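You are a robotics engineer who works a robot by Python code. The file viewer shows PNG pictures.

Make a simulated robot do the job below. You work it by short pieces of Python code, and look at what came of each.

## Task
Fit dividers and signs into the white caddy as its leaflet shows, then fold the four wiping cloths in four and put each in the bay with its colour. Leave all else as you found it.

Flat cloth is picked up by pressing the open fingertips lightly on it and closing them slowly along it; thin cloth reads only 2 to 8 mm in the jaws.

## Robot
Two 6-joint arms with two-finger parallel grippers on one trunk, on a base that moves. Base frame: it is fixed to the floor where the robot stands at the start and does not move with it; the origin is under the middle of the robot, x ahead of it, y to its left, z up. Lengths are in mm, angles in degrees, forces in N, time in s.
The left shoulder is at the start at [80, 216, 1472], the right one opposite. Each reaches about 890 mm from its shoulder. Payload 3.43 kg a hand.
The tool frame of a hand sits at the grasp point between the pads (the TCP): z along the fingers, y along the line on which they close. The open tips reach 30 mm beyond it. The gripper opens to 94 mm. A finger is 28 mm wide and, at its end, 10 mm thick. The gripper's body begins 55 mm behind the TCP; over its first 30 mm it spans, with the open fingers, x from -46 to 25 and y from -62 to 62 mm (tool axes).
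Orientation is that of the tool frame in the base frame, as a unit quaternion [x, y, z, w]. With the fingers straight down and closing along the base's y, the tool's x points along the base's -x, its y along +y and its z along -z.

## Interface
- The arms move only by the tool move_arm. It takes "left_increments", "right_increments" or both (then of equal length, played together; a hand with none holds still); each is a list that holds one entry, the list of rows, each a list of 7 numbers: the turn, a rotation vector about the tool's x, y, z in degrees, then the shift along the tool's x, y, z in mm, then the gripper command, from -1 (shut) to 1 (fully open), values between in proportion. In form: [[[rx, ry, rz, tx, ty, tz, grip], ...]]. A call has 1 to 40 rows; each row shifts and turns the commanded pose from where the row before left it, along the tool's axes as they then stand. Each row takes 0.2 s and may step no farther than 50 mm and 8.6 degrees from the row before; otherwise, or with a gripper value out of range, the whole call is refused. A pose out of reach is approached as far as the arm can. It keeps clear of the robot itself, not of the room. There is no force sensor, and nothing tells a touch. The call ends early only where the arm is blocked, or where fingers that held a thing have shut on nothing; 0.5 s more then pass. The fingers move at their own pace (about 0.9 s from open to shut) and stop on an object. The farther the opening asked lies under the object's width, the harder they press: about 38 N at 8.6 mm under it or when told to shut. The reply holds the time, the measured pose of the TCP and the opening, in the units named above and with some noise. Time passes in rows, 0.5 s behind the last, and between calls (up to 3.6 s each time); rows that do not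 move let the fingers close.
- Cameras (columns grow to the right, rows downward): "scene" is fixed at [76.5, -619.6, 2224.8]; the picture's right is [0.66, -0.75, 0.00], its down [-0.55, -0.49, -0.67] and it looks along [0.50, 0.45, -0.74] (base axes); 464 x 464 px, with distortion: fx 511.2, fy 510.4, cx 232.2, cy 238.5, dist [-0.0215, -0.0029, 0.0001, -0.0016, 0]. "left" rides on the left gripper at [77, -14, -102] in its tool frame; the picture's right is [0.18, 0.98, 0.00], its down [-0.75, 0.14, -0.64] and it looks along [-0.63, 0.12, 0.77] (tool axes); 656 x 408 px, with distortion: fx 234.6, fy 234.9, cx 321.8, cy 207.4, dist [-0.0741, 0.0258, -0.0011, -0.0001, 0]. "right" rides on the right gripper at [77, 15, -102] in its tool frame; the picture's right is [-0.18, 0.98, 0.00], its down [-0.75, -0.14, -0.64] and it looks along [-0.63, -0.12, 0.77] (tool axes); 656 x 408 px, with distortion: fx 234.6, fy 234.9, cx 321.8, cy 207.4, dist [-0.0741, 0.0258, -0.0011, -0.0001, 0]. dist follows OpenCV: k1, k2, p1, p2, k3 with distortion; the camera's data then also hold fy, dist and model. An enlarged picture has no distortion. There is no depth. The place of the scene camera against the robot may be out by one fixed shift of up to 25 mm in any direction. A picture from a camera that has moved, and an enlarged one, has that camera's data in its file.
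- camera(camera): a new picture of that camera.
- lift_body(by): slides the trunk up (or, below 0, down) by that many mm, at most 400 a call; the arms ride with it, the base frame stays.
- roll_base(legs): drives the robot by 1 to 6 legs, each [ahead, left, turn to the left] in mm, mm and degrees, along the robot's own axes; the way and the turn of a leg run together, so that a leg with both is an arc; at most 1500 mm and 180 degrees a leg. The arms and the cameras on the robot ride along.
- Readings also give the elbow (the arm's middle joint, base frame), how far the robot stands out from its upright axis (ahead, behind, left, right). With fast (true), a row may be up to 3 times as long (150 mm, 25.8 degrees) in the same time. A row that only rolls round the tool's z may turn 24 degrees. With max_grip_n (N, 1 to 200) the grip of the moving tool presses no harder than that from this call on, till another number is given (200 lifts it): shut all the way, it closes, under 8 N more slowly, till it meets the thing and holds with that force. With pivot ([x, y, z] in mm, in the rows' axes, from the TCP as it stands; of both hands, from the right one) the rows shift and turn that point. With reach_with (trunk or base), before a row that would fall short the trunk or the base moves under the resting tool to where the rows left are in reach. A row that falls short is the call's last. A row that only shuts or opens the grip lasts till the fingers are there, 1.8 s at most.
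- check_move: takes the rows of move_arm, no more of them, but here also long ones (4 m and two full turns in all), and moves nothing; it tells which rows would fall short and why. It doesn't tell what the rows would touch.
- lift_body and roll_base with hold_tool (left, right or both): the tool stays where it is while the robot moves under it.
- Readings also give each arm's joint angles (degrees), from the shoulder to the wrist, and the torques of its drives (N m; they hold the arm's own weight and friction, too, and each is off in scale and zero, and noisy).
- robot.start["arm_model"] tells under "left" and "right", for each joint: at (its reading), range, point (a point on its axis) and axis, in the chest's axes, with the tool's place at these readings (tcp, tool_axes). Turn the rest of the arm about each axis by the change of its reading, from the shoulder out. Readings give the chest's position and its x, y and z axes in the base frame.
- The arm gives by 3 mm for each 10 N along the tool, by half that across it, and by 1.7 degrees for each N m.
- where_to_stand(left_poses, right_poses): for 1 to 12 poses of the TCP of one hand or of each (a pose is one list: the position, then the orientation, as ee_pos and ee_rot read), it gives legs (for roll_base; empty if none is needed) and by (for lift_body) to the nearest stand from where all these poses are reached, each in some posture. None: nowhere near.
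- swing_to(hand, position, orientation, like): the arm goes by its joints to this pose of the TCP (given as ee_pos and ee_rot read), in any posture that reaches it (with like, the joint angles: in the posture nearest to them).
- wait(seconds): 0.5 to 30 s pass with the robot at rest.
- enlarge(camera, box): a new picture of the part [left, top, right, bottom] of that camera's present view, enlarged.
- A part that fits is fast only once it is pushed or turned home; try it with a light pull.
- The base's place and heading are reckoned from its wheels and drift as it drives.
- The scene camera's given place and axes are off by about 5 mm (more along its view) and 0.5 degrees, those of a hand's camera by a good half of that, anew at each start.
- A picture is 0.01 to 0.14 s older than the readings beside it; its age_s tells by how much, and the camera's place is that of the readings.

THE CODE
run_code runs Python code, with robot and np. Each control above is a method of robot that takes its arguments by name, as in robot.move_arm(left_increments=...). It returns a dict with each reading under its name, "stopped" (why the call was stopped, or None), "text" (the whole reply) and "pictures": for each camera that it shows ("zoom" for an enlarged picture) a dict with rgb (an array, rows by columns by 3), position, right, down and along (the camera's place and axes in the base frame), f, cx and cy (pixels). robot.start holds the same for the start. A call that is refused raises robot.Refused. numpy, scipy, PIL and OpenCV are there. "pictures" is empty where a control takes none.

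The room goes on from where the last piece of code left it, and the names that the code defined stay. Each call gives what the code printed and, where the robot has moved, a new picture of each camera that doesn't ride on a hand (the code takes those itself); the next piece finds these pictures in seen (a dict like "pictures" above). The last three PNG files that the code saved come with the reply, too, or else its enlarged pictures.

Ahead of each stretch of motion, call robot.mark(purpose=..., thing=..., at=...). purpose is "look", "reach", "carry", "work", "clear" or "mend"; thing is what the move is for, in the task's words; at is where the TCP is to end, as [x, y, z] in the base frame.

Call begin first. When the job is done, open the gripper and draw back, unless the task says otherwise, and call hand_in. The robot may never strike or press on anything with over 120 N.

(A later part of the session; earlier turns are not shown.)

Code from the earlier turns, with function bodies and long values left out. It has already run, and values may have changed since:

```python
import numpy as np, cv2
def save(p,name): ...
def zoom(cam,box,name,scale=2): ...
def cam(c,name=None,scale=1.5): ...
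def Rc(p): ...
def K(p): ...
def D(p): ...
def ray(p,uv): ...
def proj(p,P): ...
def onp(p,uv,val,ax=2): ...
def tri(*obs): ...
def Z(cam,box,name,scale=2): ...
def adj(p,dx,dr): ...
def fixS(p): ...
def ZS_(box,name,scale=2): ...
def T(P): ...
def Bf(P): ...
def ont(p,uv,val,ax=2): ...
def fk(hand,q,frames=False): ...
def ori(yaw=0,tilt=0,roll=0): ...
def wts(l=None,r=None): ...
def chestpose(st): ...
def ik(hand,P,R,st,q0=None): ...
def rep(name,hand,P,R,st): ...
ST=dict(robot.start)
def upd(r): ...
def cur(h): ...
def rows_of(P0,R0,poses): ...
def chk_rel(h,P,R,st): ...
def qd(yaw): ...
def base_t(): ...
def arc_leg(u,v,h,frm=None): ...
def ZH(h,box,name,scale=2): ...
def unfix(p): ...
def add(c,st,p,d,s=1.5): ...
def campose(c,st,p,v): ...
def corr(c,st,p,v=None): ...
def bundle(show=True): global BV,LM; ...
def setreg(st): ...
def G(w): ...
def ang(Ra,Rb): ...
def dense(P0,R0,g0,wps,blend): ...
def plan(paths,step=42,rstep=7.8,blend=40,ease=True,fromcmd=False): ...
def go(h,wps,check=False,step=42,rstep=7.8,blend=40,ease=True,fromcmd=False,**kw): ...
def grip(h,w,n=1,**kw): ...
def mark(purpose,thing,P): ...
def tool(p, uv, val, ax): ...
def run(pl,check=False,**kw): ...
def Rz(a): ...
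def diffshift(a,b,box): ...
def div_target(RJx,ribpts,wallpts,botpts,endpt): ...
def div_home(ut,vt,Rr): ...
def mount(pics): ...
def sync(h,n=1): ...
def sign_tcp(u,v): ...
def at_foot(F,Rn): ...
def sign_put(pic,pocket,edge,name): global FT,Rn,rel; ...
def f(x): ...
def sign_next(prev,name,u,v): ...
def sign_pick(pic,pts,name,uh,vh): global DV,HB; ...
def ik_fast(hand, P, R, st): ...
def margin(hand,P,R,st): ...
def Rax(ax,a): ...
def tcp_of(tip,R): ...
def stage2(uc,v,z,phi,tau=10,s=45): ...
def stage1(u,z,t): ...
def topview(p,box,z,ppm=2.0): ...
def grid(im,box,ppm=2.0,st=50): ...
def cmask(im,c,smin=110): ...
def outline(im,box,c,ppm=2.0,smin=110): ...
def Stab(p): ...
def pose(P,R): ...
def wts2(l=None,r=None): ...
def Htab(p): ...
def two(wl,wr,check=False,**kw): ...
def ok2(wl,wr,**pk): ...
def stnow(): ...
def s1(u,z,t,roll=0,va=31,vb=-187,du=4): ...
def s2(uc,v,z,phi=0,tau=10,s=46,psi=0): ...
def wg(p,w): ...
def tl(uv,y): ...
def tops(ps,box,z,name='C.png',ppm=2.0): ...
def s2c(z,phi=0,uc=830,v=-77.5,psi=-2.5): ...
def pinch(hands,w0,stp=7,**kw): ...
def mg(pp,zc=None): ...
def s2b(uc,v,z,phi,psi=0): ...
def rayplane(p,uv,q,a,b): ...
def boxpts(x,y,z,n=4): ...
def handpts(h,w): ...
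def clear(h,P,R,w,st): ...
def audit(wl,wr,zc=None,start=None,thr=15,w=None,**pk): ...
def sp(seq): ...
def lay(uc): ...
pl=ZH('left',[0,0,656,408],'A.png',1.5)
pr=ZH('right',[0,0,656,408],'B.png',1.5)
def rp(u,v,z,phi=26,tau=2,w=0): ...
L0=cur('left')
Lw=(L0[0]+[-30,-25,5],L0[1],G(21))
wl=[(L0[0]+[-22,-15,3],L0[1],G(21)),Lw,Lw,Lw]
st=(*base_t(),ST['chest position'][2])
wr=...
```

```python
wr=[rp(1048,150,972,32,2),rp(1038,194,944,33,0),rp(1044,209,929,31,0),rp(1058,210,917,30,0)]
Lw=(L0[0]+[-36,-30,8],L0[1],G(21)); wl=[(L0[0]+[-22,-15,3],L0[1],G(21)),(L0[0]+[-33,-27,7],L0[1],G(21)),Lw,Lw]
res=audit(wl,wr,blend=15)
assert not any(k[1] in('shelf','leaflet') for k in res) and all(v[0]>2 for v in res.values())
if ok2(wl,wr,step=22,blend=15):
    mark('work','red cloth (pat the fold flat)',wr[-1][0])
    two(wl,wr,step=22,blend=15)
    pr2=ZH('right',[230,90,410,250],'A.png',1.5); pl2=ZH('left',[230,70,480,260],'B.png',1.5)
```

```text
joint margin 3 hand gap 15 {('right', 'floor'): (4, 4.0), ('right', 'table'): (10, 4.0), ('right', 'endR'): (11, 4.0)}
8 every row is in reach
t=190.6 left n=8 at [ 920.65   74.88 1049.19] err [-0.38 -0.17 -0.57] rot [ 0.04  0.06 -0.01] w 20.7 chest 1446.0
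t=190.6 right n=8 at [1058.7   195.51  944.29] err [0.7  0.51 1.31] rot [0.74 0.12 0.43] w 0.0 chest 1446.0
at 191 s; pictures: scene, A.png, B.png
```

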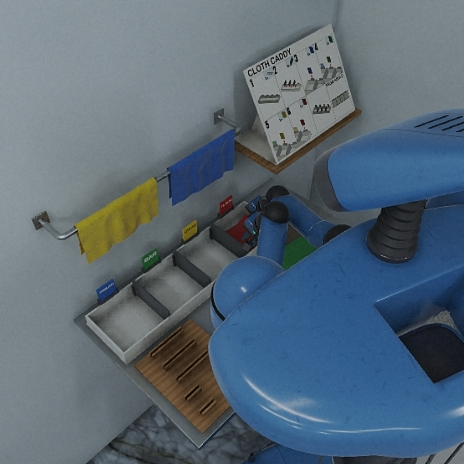

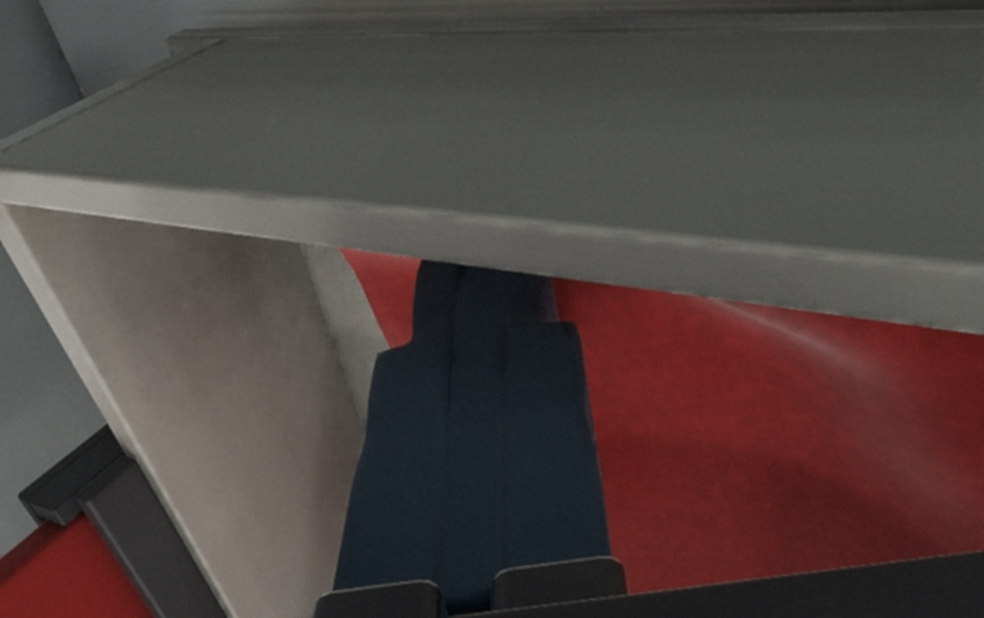

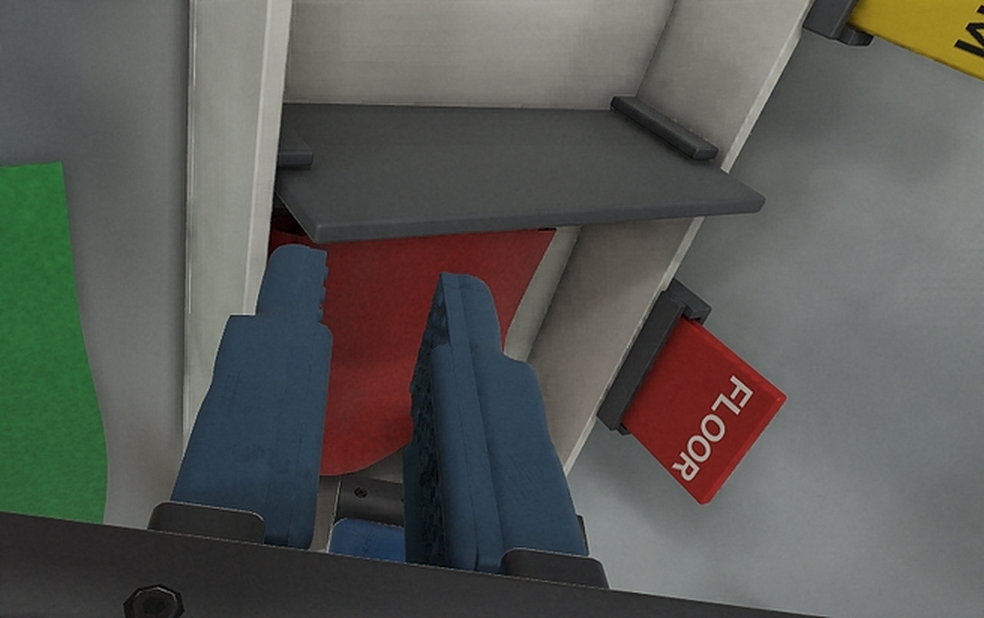

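```python
wr=[rp(1056,198,942,32,0),rp(1054,152,975,32,2,10),rp(1066,105,1010,26,4,30)]
Lc=cur('left'); wl=[(Lc[0]+[2,-8,0],Lc[1],G(24)),(Lc[0]+[5,-25,0],Lc[1],G(30)),(Lc[0]+[10,-45,0],Rax([1,0,0],-5)@Lc[1],G(36))]
res=audit(wl,wr,blend=25)
assert not any(k[1] in('shelf','leaflet') for k in res) and all(v[0]>2 for v in res.values())
if ok2(wl,wr,step=32,blend=25):
    mark('clear','red cloth',wr[-1][0])
    two(wl,wr,step=32,blend=25)
    pr2=ZH('right',[230,50,420,220],'A.png',1.5); pl2=ZH('left',[0,0,656,408],'B.png',1.5)
    tops([pr2,pl2],(900,60,1120,290),912,'C.png',2.5)
```

```text
joint margin 4 hand gap 25 {('right', 'table'): (12, 0.0), ('right', 'endR'): (10, 0.0), ('right', 'floor'): (6, 0.0)}
6 every row is in reach
t=192.6 left n=6 at [ 930.81   30.25 1049.49] err [0.16 0.37 0.3 ] rot [ 0.16 -0.36  0.15] w 34.8 chest 1446.0
t=192.6 right n=6 at [1067.23   92.51 1036.99] err [-0.87  0.63  0.09] rot [-0.19 -0.1  -0.16] w 30.0 chest 1446.0
at 193 s; pictures: scene, A.png, B.png, C.png
```

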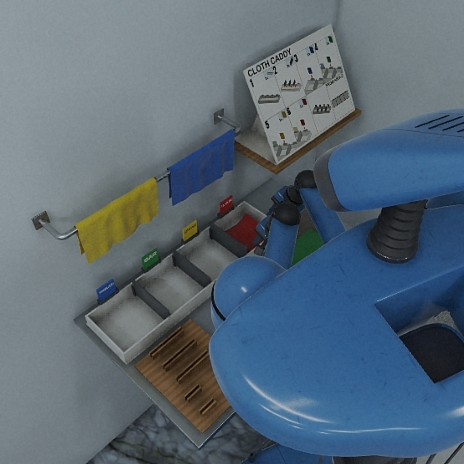

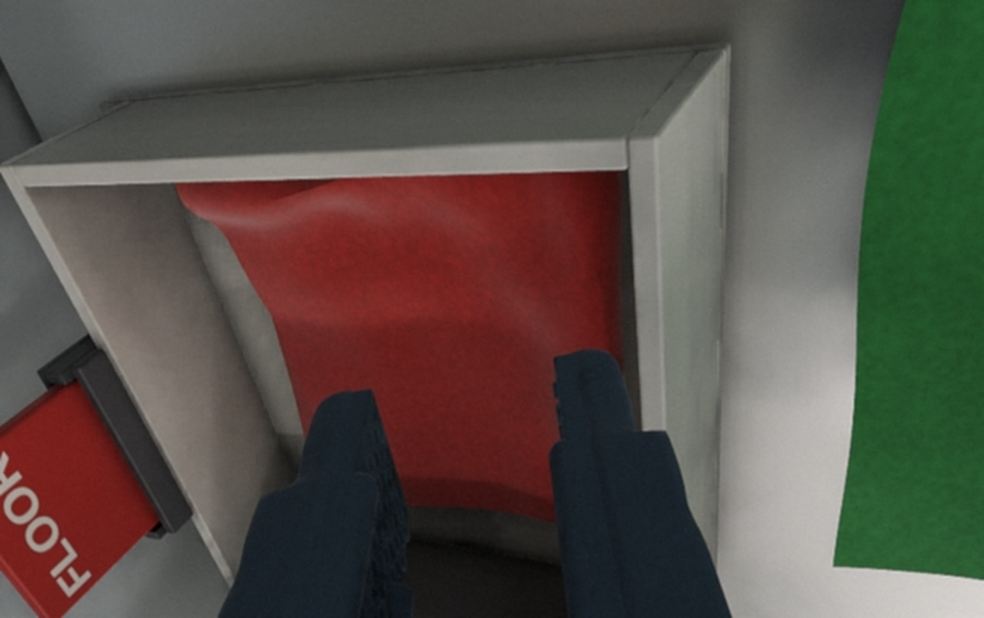

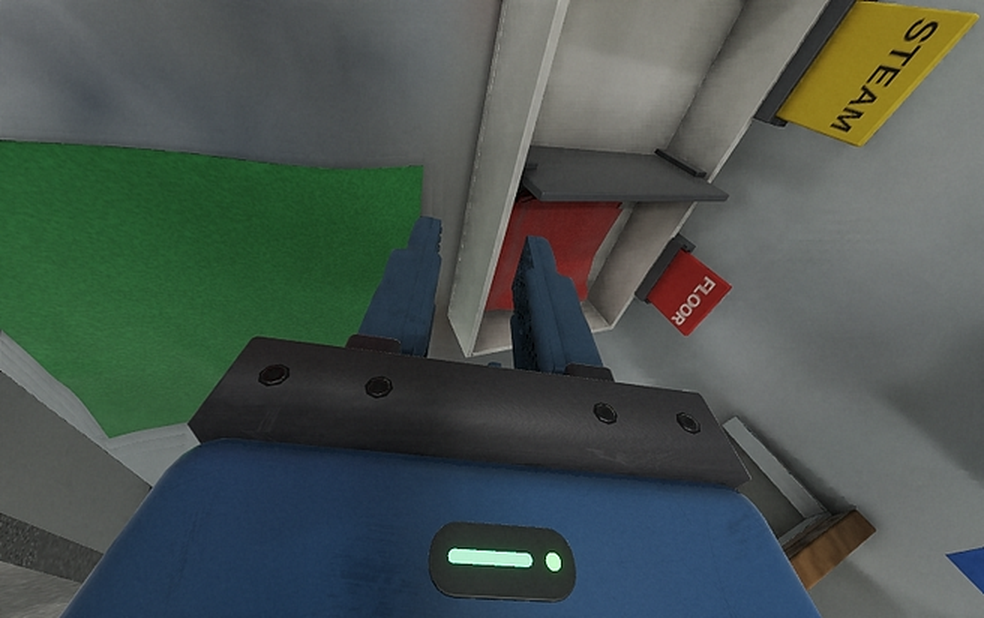

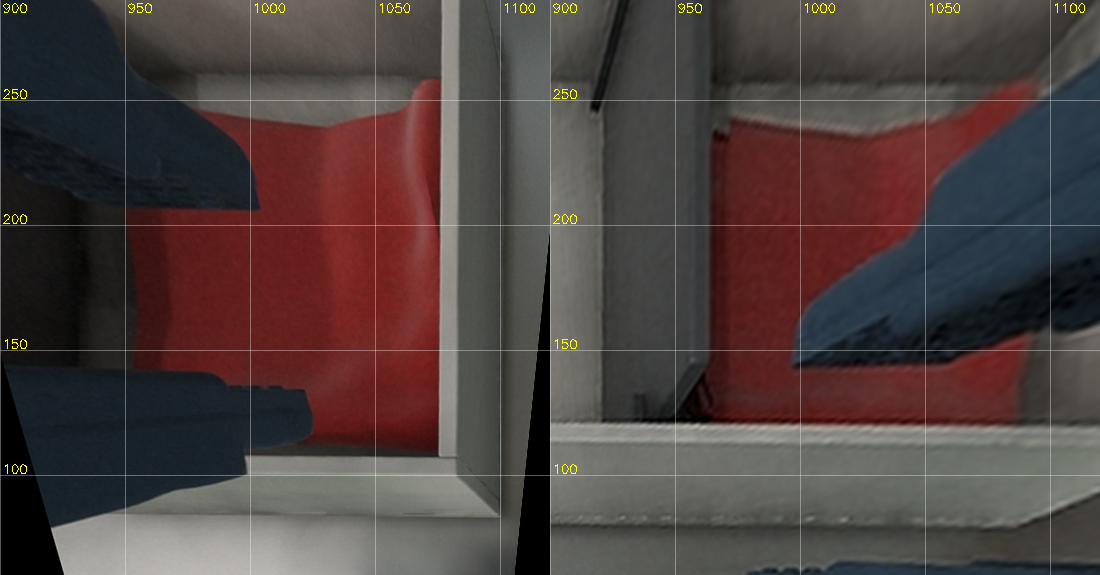

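```python
def pairp(c,z,psi,s=109,phi=0,beta=0):
    # pair along direction psi (left at -dir), phi = tilt about pair axis, beta = extra lean about u (toward wall)
    Q=Rax([1,0,0],beta)@Rz(psi)@Rax([1,0,0],phi); RL=Q@ori(-90,0); RR=Q@ori(90,0); d=Rz(psi)@[s,0,0]; c=np.array([c[0],c[1],z],float)
    return (tcp_of(c-d,RL),RL),(tcp_of(c+d,RR),RR)
for zc in (1446,1470,1490,1505):
    st=(*base_t(),zc)
    out=[]
    for pp in [pairp((1071,-84),965,-2),pairp((1071,-84),899,-2),pairp((1071,-84),1040,-2),pairp((1071,-84),1040,-2,phi=16),pairp((950,-70),1045,-35,phi=12,beta=8),pairp((850,-70),1045,-65,phi=6,beta=14),pairp((748,-78),1028,-92,beta=16),pairp((790,-78),1000,-92,phi=-6,beta=16),pairp((845,-78),945,-92,phi=-14,beta=14),pairp((882,-78),909,-92,phi=-18,beta=12)]:
        out.append((round(margin('left',*pp[0],st)),round(margin('right',*pp[1],st))))
    print(zc,out)
print(s1(882,909,12,18)[1],pairp((882,-78),909,-92,phi=-18,beta=12)[1])
for pp in [pairp((1071,-84),899,-2),pairp((748,-78),1028,-92,beta=16),pairp((882,-78),909,-92,phi=-18,beta=12)]:
    print(ik_fast('left',*pp[0],st),ik_fast('right',*pp[1],st))
```

```text
1446 [(9, 4), (21, 16), (-2, -7), (3, 2), (5, 2), (3, -1), (1, 0), (3, 9), (10, 17), (17, 19)]
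1470 [(13, 8), (24, 20), (1, -4), (6, 6), (9, 7), (7, 5), (5, 5), (7, 12), (14, 21), (11, 23)]
1490 [(17, 12), (19, 24), (5, -1), (9, 10), (12, 11), (10, 9), (9, 9), (11, 15), (17, 24), (6, 27)]
1505 [(20, 14), (14, 26), (7, 2), (12, 12), (15, 14), (13, 12), (11, 12), (13, 18), (20, 27), (2, 29)]
(array([ 886.9, -193.2,  937. ]), array([[-0.1, -1. , -0.3],
       [-1. ,  0. ,  0.2],
       [-0.2,  0.3, -0.9]])) (array([ 887.5, -193.2,  936.8]), array([[-0. , -1. , -0.3],
       [-1. , -0. ,  0.2],
       [-0.2,  0.3, -0.9]]))
(array([-43. ,  31.3,  50.8,   0. , -82.1, -27.4]), array([ 682.4, -212.8, 1214.5]), np.float64(646.2762008467969)) (array([ 16.4,  20.7,  67.8,   0. , -88.5, 126. ]), array([ 985. , -337.3, 1179.2]), np.float64(606.1291450434347))
(array([ -22.9,    6.9,  108.8,  -11.5, -103.8, -141.4]), array([ 540. , -249.7, 1149.7]), np.float64(457.584546963456)) (array([ -54.9,  -12.8,  129.6,    9. , -103.2,  -32.2]), array([ 909.2, -502.5, 1143.5]), np.float64(358.5594644035056))
(array([ -37.1,   39.8,   34.2,  -19.9,  -83.9, -117.6]), array([ 706.3, -171.5, 1250.4]), np.float64(671.8614936058509)) (array([ -5.6, -18.5, 111.1, -20.8, -85.8,  16.2]), array([ 862.8, -542.5, 1149.7]), np.float64(447.10816112280577))
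at 193 s; pictures: none, as the robot has not moved
```

```python
a=pairp((1040,-20),1000,-2,s=98,phi=14); b=pairp((1071,-84),958,-2,phi=2)
wl=[wg(a[0],40),wg(b[0],42)]; wr=[wg(a[1],38),wg(b[1],42)]
res=audit(wl,wr)
assert not res
if ok2(wl,wr):
    mark('reach','green cloth',b[1][0])
    two(wl,wr)
    sync('left');sync('right')
    gl=ZH('left',[0,0,656,408],'A.png',1.5); gr=ZH('right',[0,0,656,408],'B.png',1.5)
    tops([gl,gr],(900,-250,1240,90),901,'C.png',1.8)
```

```text
joint margin 7 hand gap 45 {}
7 every row is in reach
t=194.8 left n=7 at [961.   -81.01 987.99] err [-1.03  0.23  0.01] rot [-0.28  0.09 -0.26] w 42.9 chest 1446.0
t=194.8 right n=7 at [1180.04  -89.21  988.89] err [ 0.14 -0.36  0.91] rot [-0.28  0.32 -0.25] w 42.2 chest 1446.0
at 195 s; pictures: scene, A.png, B.png, C.png
```

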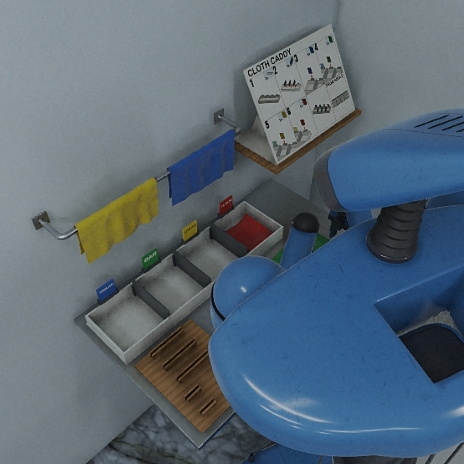

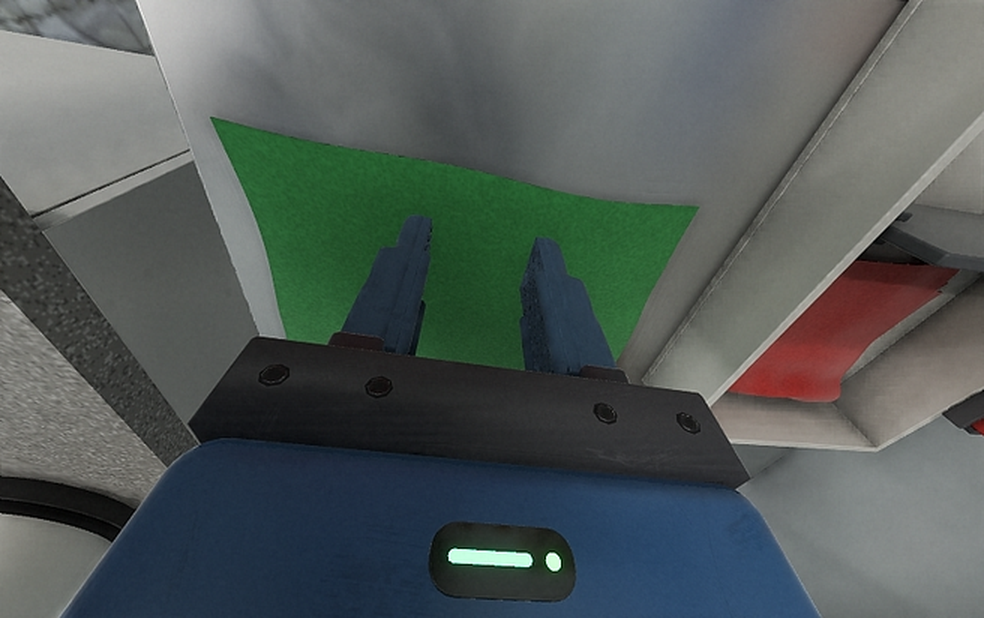

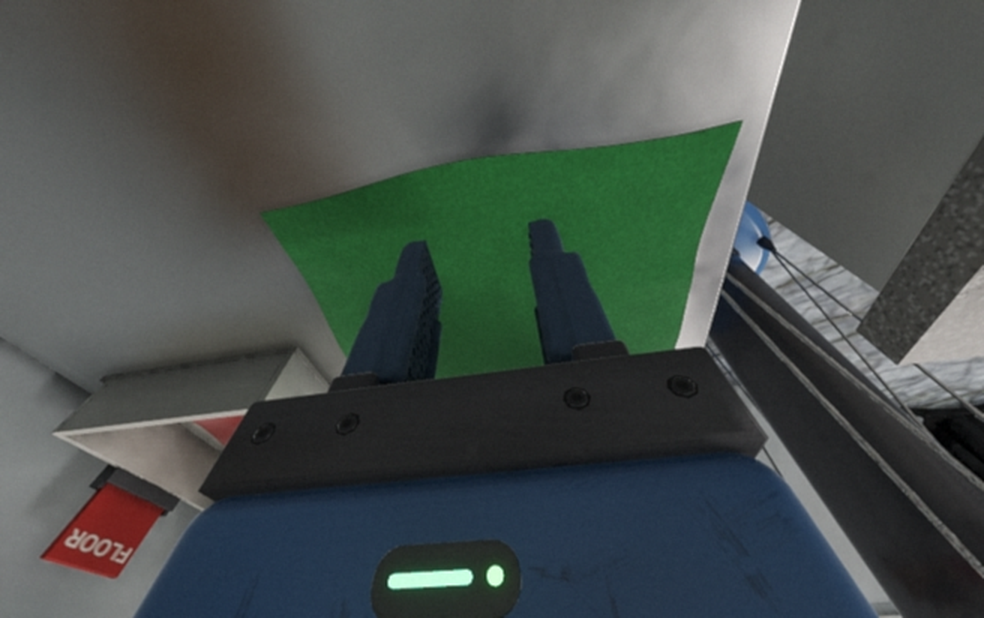

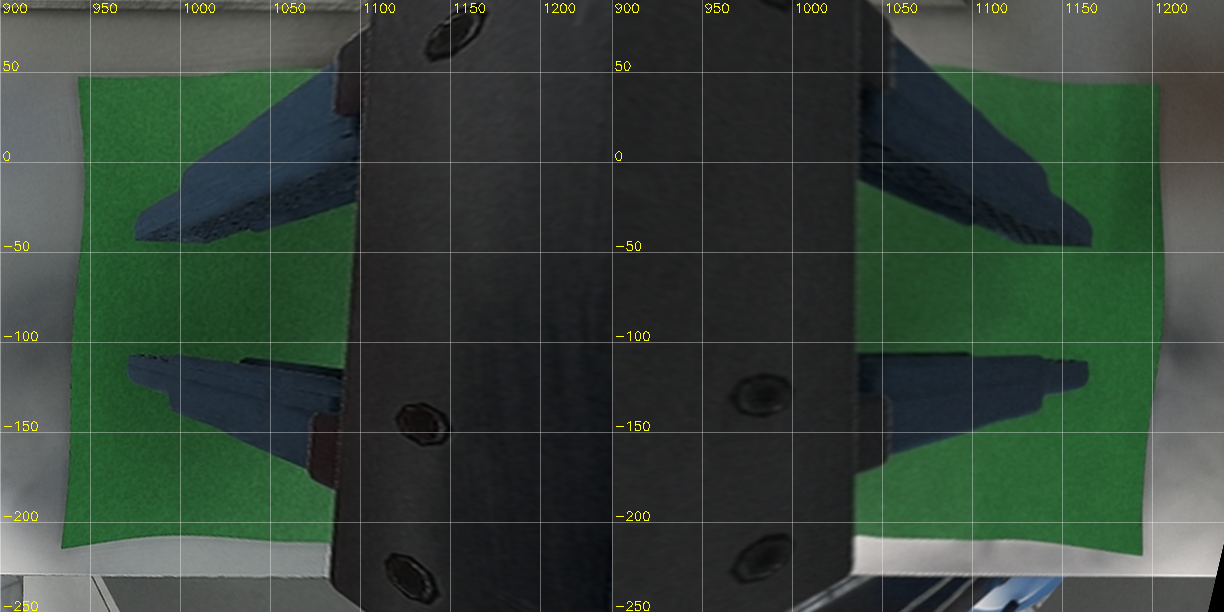

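```python
c=(1073.5,-84.7)
seq=[pairp(c,935,-1.5,110.5),pairp(c,909,-1.5,110.5)]
wl,wr=sp([(wg(a,42),wg(b,42)) for a,b in seq])
print(audit(wl,wr))
e=pairp(c,899,-1.5,110.5)
mark('reach','green cloth',e[1][0])
two(wl,wr,step=30)
two([wg(e[0],42)],[wg(e[1],42)],step=5.5,fromcmd=True)
sync('left');sync('right'); print(cur('left')[0],cur('right')[0])
```

```text
joint margin 6 hand gap 81 {('left', 'table'): (9, 2.0), ('right', 'table'): (9, 2.0)}
{('left', 'table'): (9, 2.0), ('right', 'table'): (9, 2.0)}
t=195.9 left n=3 at [962.87 -82.32 938.49] err [-0.16 -0.51 -0.51] rot [0.46 0.24 0.04] w 42.9 chest 1446.0
t=195.9 right n=3 at [1184.67  -87.86  938.79] err [ 0.71 -0.27 -0.21] rot [ 0.23 -0.23  0.16] w 42.2 chest 1446.0
t=197.3 left n=3 at [963.36 -81.99 931.59] err [ 0.32 -0.18  2.59] rot [0.34 0.   0.04] w 41.8 chest 1446.0
t=197.3 right n=3 at [1184.67  -87.86  931.69] err [ 0.71 -0.27  2.69] rot [ 0.24 -0.46  0.16] w 42.2 chest 1446.0
[963.6 -82.1 931.6] [1183.8  -87.7  931.8]
at 197 s; pictures: scene
```

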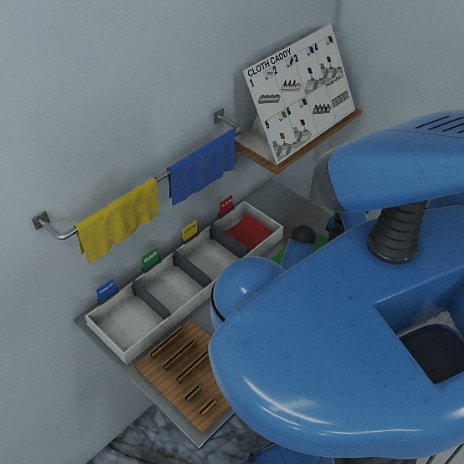

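```python
mark('work','green cloth (first fold)',e[1][0])
pinch(['left','right'],42,max_grip_n=25)
gl=ZH('left',[0,0,656,408],'A.png',1.5); gr=ZH('right',[0,0,656,408],'B.png',1.5)
```

```text
t=205.1 left w 2.2 [963.3 -82.  931.5] None
t=205.1 right w 2.6 [1184.3  -87.7  931.6] None
at 205 s; pictures: scene, A.png, B.png
```

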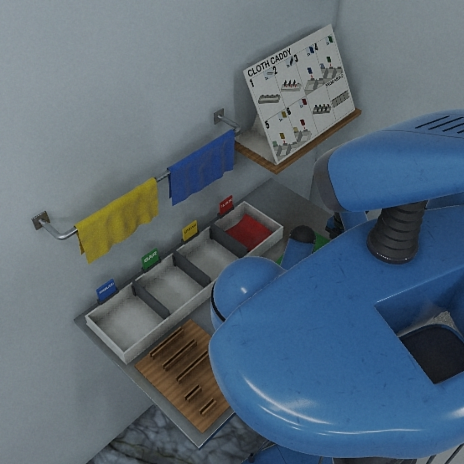

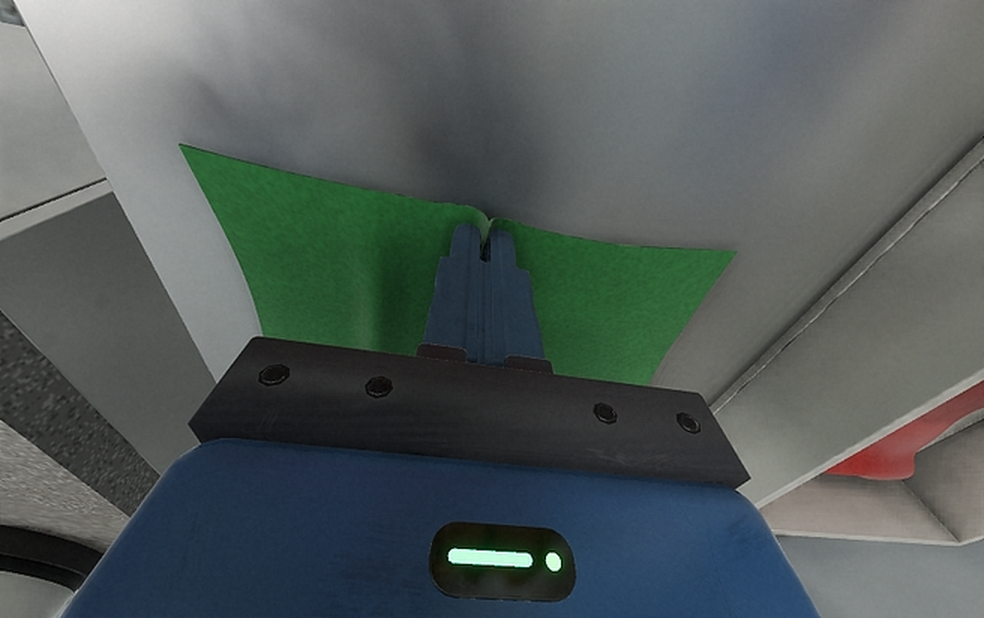

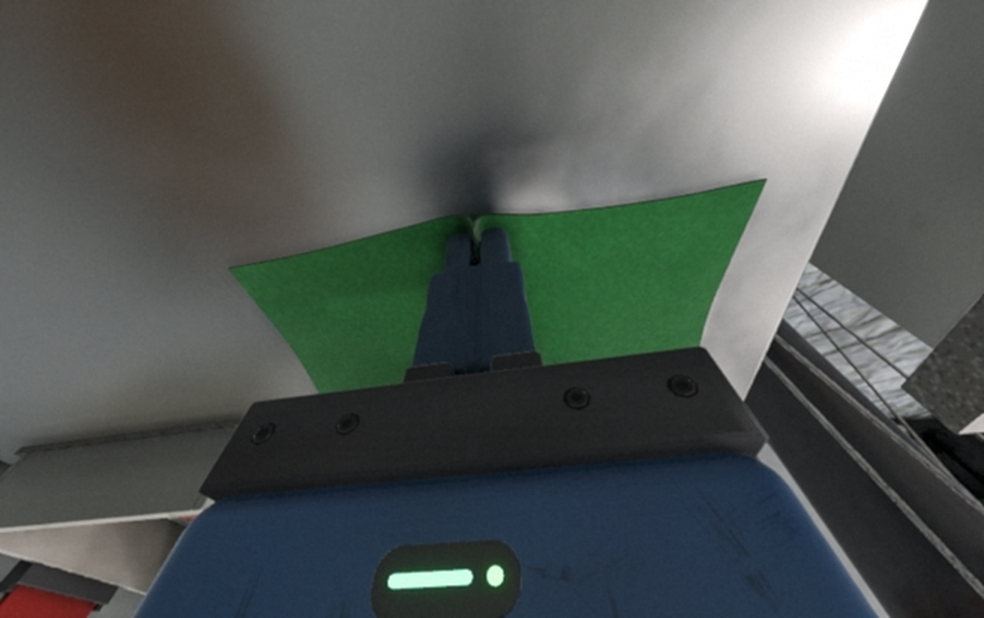

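```python
seq=[pairp((1068,-83),990,-3,110,phi=6),pairp((1040,-80),1030,-10,110,phi=13,beta=2),pairp((950,-72),1042,-36,110,phi=12,beta=8),pairp((850,-72),1042,-66,110,phi=6,beta=14),pairp((748,-78),1030,-92,110,beta=16)]
wl,wr=sp([((a[0],a[1],-1.),(b[0],b[1],-1.)) for a,b in seq])
s0=pairp(c,944,-1.5,110.5)
res=audit(wl,wr,zc=1490,start=s0)
assert not res
mark('work','green cloth (first fold)',seq[-1][1][0])
upd(robot.lift_body(by=46)); print(ST['clock'],ST['chest position'],cur('left')[0],cur('right')[0],ST['left_width'],ST['right_width'])
if ok2(wl,wr,step=28,rstep=6):
    two(wl,wr,step=28,rstep=6)
    gl=ZH('left',[0,0,656,408],'A.png',1.5); gr=ZH('right',[0,0,656,408],'B.png',1.5)
```

```text
joint margin 8 hand gap 26 {}
206.3 [643.5, -496.1, 1491.8] [963.5 -81.6 973.6] [1185.1  -86.8  974.4] 2.2 2.2
20 every row is in reach
t=210.9 left n=20 at [ 750.65   22.87 1060.49] err [-1.19 -0.79  1.66] rot [ 0.02 -0.08 -0.15] w 2.6 chest 1491.8
t=210.9 right n=20 at [ 743.49 -196.81 1059.09] err [-0.67 -0.61  0.26] rot [-0.23  0.13  0.04] w 2.6 chest 1491.8
at 212 s; pictures: scene, A.png, B.png
```

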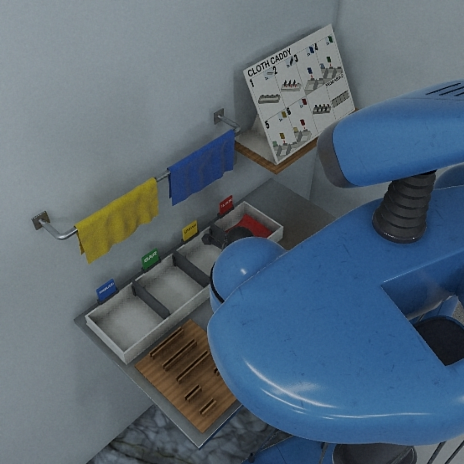

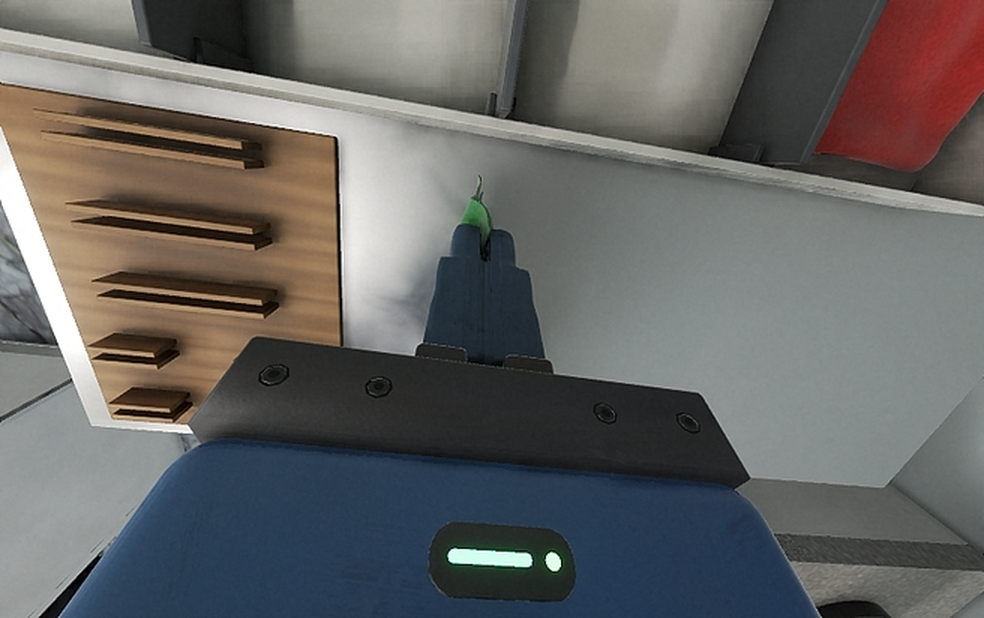

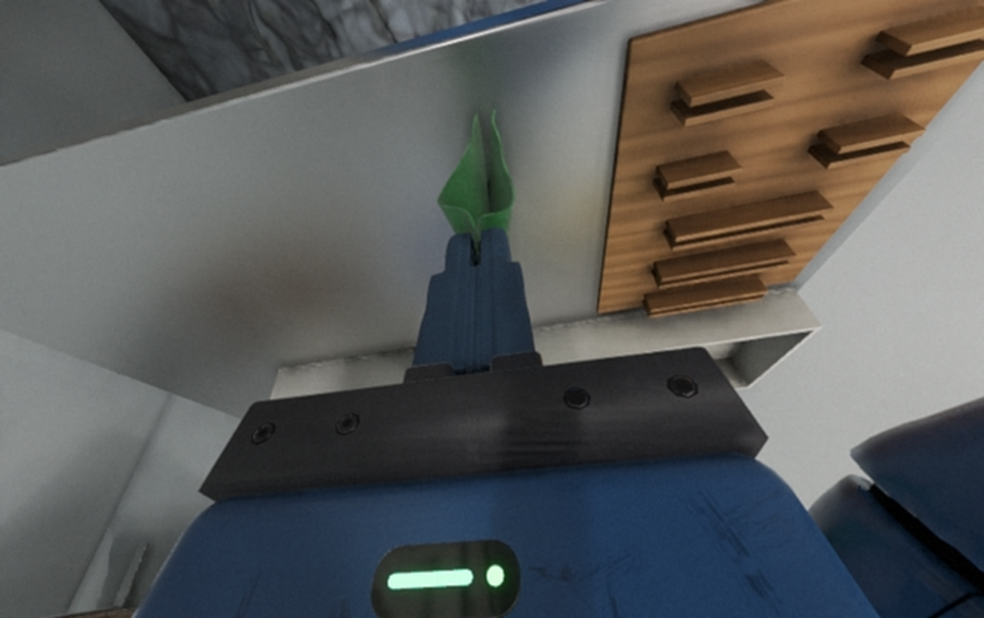

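```python
seq=[pairp((790,-78),1000,-92,110,phi=-6,beta=16),pairp((845,-78),945,-92,110,phi=-14,beta=12),pairp((882,-78),909.5,-92,110,phi=-18,beta=8)]
wl,wr=sp([((a[0],a[1],-1.),(b[0],b[1],-1.)) for a,b in seq])
res=audit(wl,wr)
assert all(k[1]=='table' and v[0]>=2 for k,v in res.items())
if ok2(wl,wr,step=16):
    mark('work','green cloth (first fold)',seq[-1][1][0])
    two(wl,wr,step=16)
    gl=ZH('left',[0,0,656,408],'A.png',1.5); gr=ZH('right',[0,0,656,408],'B.png',1.5)
    tops([gl,gr],(700,-250,960,90),903,'C.png',2)
```

```text
joint margin 3 hand gap 26 {('left', 'table'): (4, 3.0), ('right', 'table'): (4, 3.0)}
13 every row is in reach
t=215.2 left n=13 at [895.25  28.68 937.09] err [ 0.14  1.04 -0.62] rot [ 0.34 -0.21  0.05] w 2.6 chest 1491.8
t=215.2 right n=13 at [ 888.94 -191.96  937.89] err [1.51 0.27 0.18] rot [ 0.16 -0.22  0.  ] w 2.6 chest 1491.8
at 215 s; pictures: scene, A.png, B.png, C.png
```

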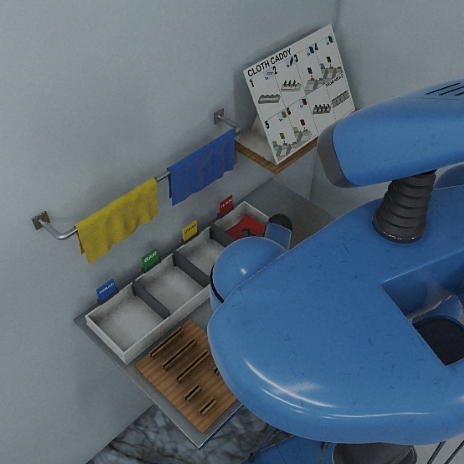

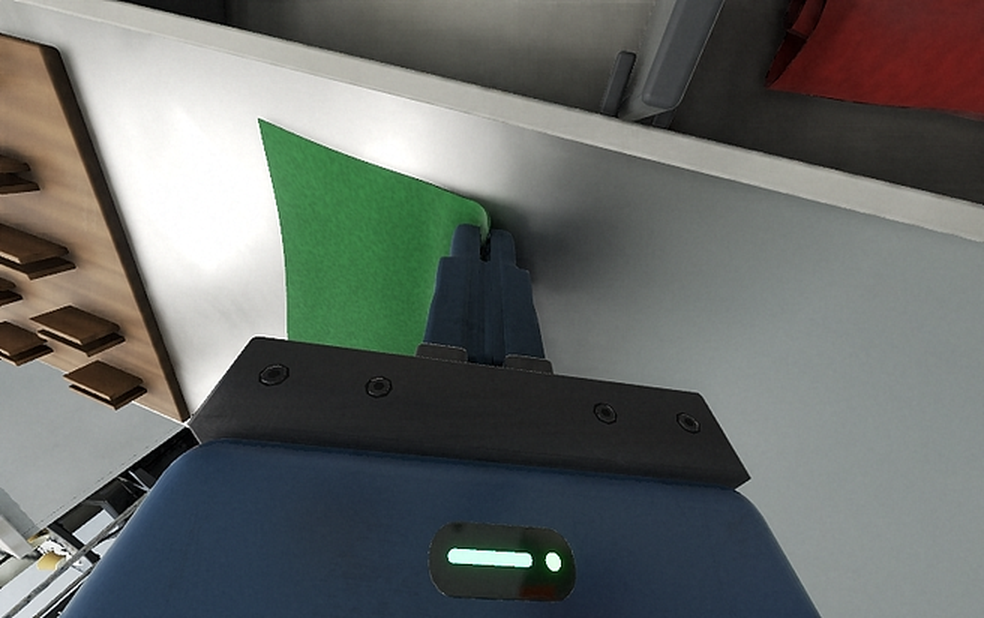

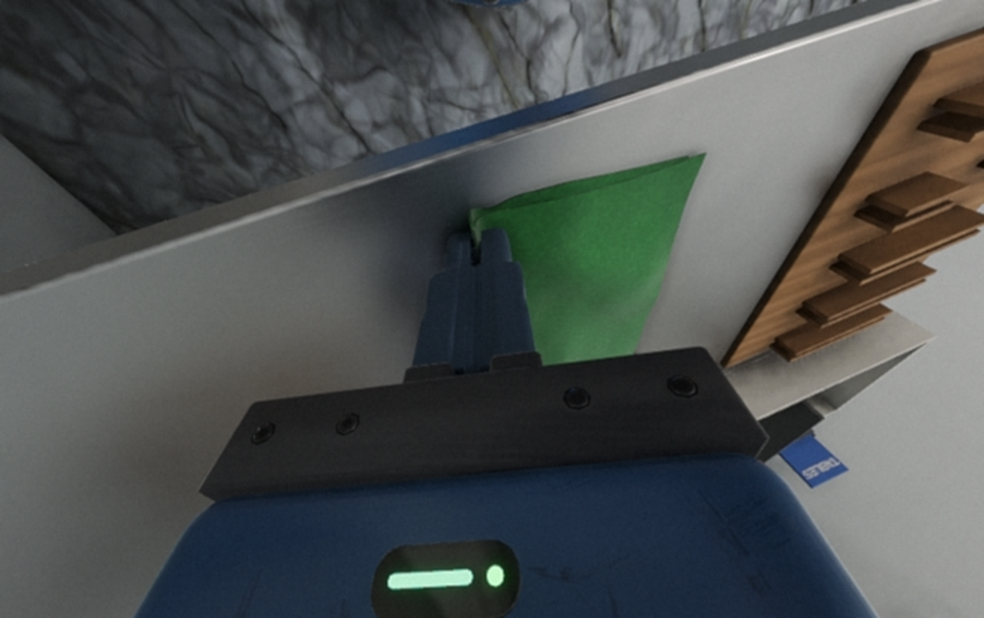

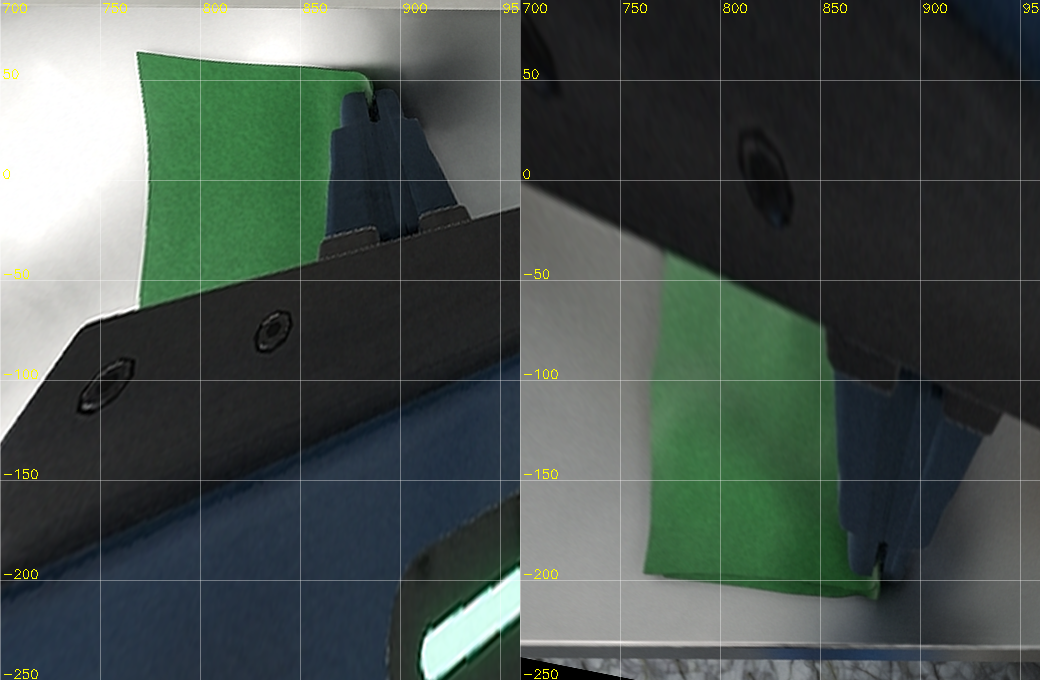

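```python
up=pairp((885,-78),950,-92,110,phi=-14,beta=8)
mid=s2(850,-76,990,0,6,92,-50)
pre=s2(826,-74,965,0,8,66,-14)
wl=[wg(up[0],26),wg(mid[0],40),wg(pre[0],50)]; wr=[wg(up[1],26),wg(mid[1],40),wg(pre[1],50)]
res=audit(wl,wr)
assert all(k[1]=='table' and v[0]>=2 for k,v in res.items())
if ok2(wl,wr,step=34):
    mark('clear','green cloth',up[1][0])
    grip(['left','right'],26)
    mark('reach','green cloth (second fold)',pre[1][0])
    two(wl,wr,step=34)
    sync('left');sync('right')
    gl=ZH('left',[0,0,656,408],'A.png',1.5); gr=ZH('right',[0,0,656,408],'B.png',1.5)
    tops([gl,gr],(700,-250,960,90),903,'C.png',2)
```

```text
joint margin 3 hand gap 66 {('left', 'table'): (3, 0.0), ('right', 'table'): (4, 0.0)}
13 every row is in reach
t=216.0 left w 26.6 [895.1  28.9 937.5] None
t=216.0 right w 26.6 [ 888.5 -192.2  937.7] None
t=219.1 left n=13 at [758.37 -57.13 995.09] err [ 0.46 -0.11  0.38] rot [-0.06  0.35  0.29] w 50.3 chest 1491.8
t=219.1 right n=13 at [894.2  -90.34 994.69] err [ 0.11  0.64 -0.02] rot [-0.04  0.01 -0.06] w 50.3 chest 1491.8
at 219 s; pictures: scene, A.png, B.png, C.png
```

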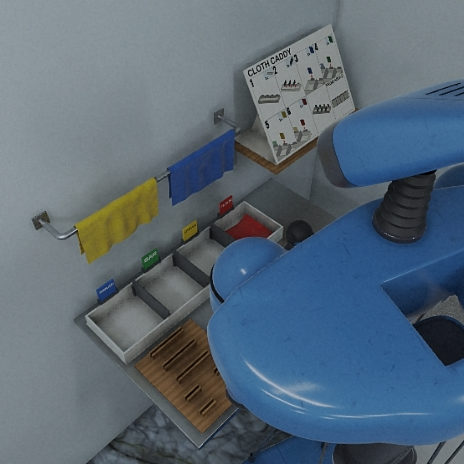

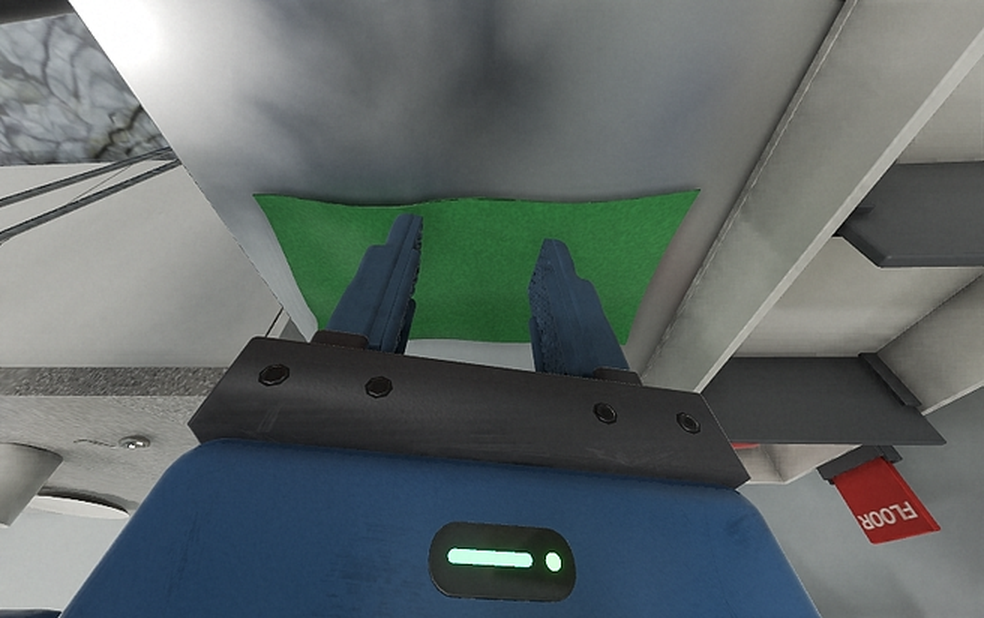

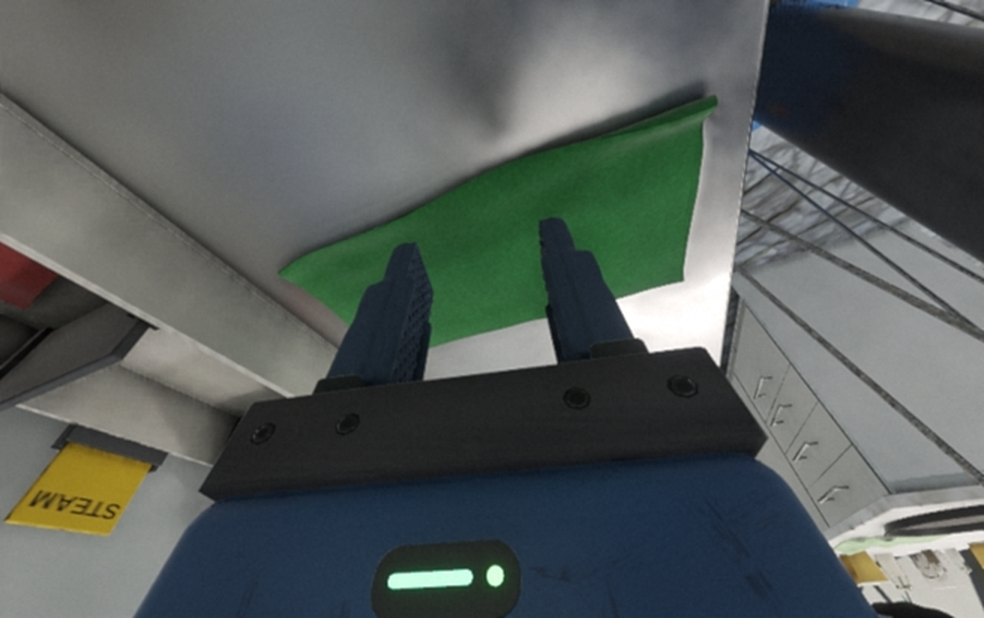

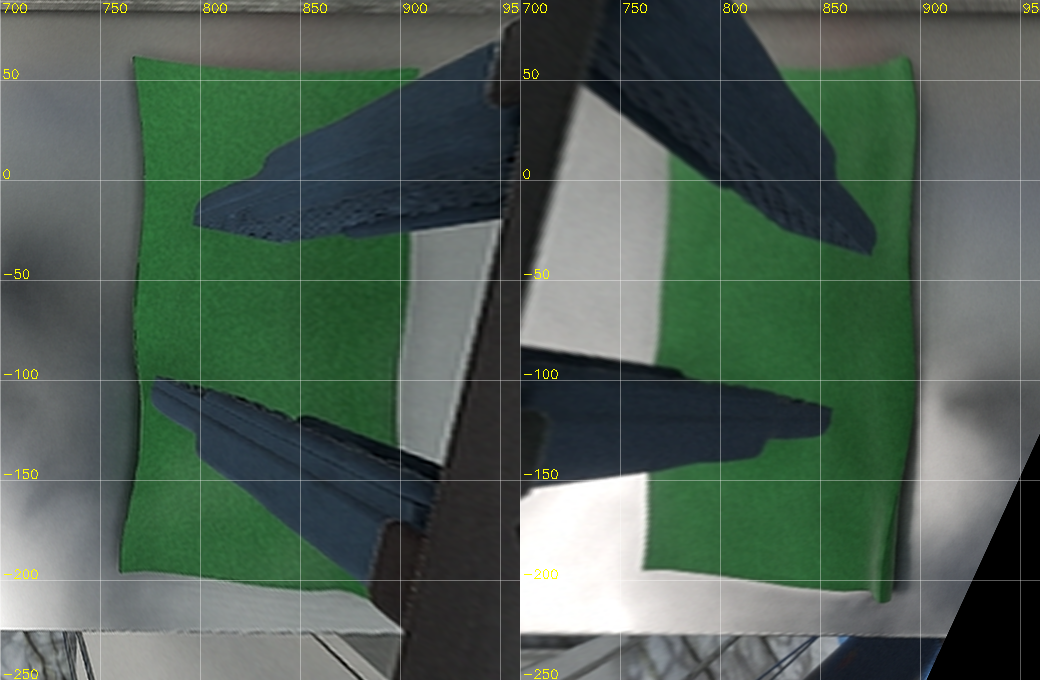

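```python
z1=ZH('right',[380,40,500,140],'A.png',1.5); z2=ZH('right',[170,120,300,230],'B.png',1.5); z3=ZH('left',[150,110,270,240],'C.png',1.5)
```

```text
at 219 s; pictures: A.png, B.png, C.png
```

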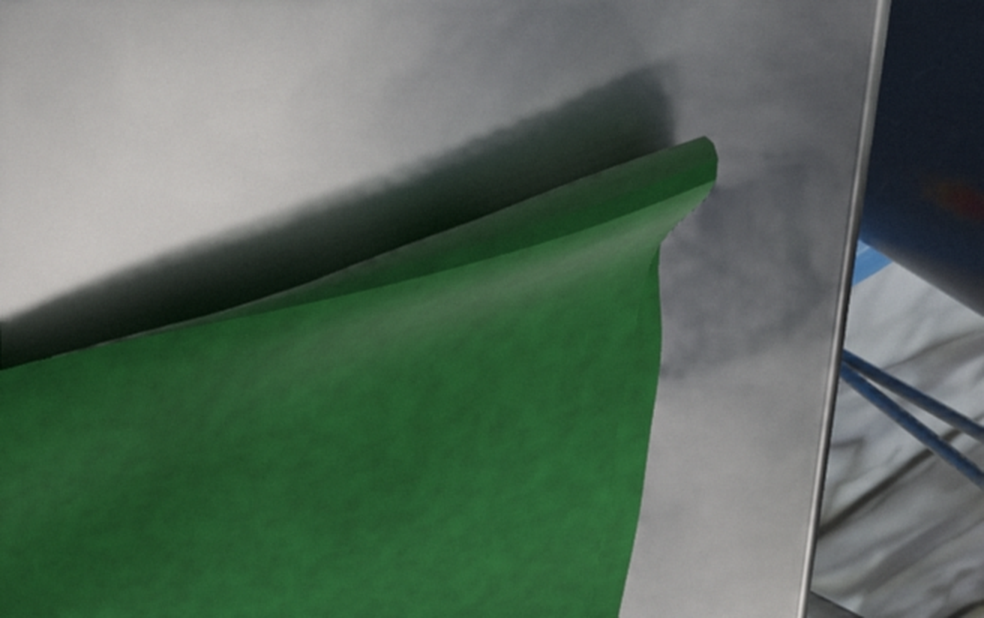

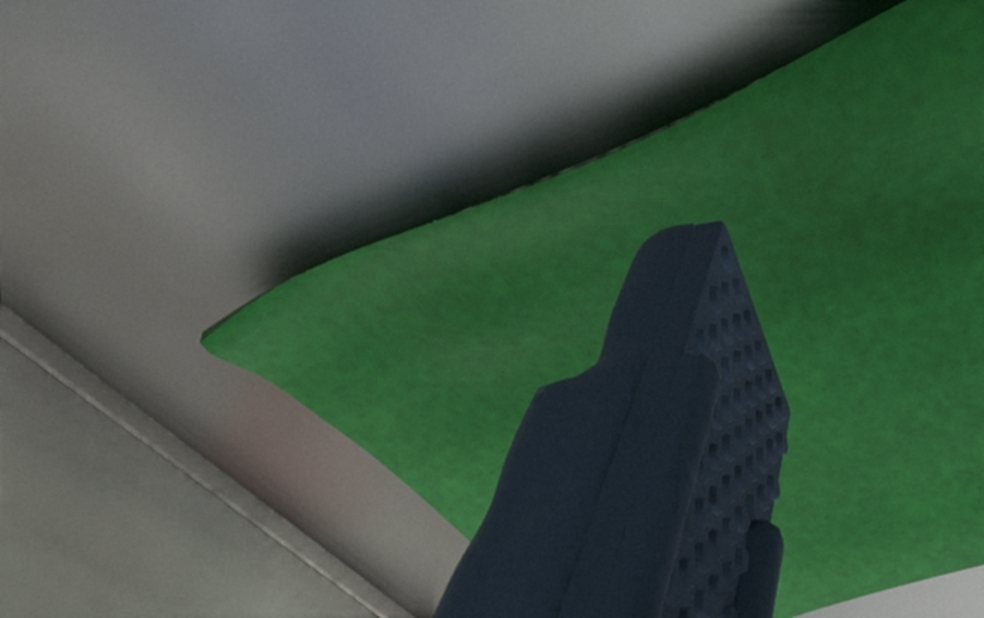

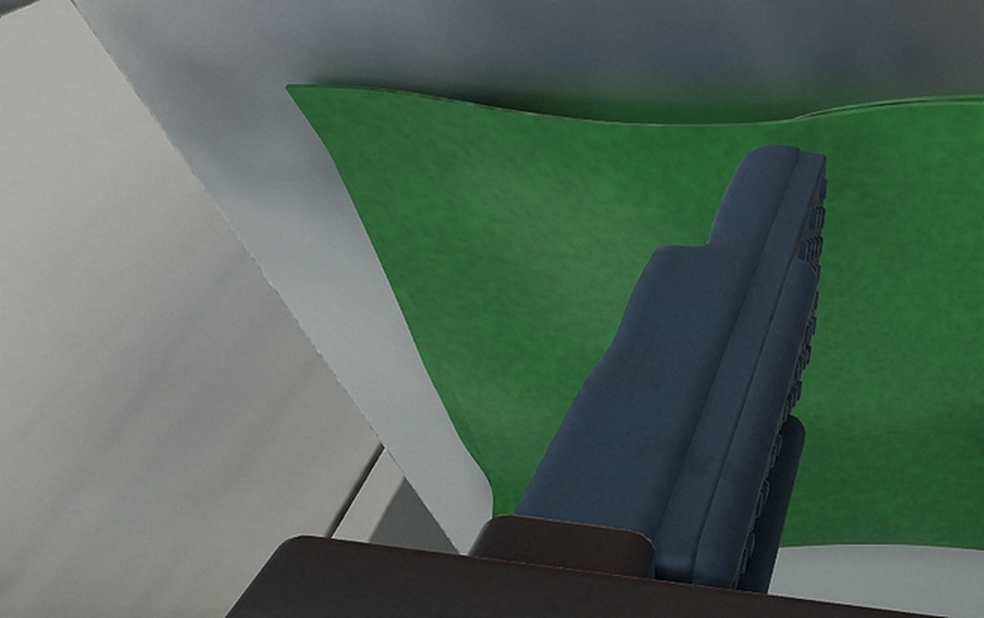

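```python
SS=47.5
def q2(uc,v,z,phi=0,psi=0,s=None): return s2(uc,v,z,phi,4,s or SS,psi)
cc=(830,-71.8)
seq=[q2(*cc,942,0,-3),q2(*cc,910,0,-3)]; e=q2(*cc,900.8,0,-3)
wl,wr=sp([(wg(a,50),wg(b,50)) for a,b in seq])
res=audit(wl,wr)
mark('reach','green cloth (second fold)',e[1][0])
two(wl,wr,step=28,blend=20)
two([wg(e[0],50)],[wg(e[1],50)],step=5.5,fromcmd=True)
sync('left');sync('right'); print(cur('left')[0],cur('right')[0])
z1=ZH('left',[200,80,450,240],'A.png',1.5); z2=ZH('right',[200,80,450,240],'B.png',1.5)
```

```text
joint margin 8 hand gap 16 {('left', 'table'): (9, 2.0), ('right', 'table'): (9, 2.0)}
t=220.3 left n=4 at [779.57 -69.94 940.39] err [-0.91 -0.73  0.47] rot [-0.12 -0.13 -0.3 ] w 50.3 chest 1491.8
t=220.3 right n=4 at [880.14 -74.36 940.29] err [0.62 0.04 0.37] rot [ 0.14 -0.21  0.16] w 50.3 chest 1491.8
t=221.5 left n=3 at [779.86 -69.82 932.99] err [-0.61 -0.62  2.27] rot [ 0.22 -0.25 -0.29] w 50.3 chest 1491.9
t=221.5 right n=3 at [879.87 -74.97 932.69] err [ 0.35 -0.57  1.97] rot [ 0.02 -0.44  0.05] w 40.7 chest 1491.9
[780.  -69.7 932.9] [879.  -74.6 932.8]
at 222 s; pictures: scene, A.png, B.png
```

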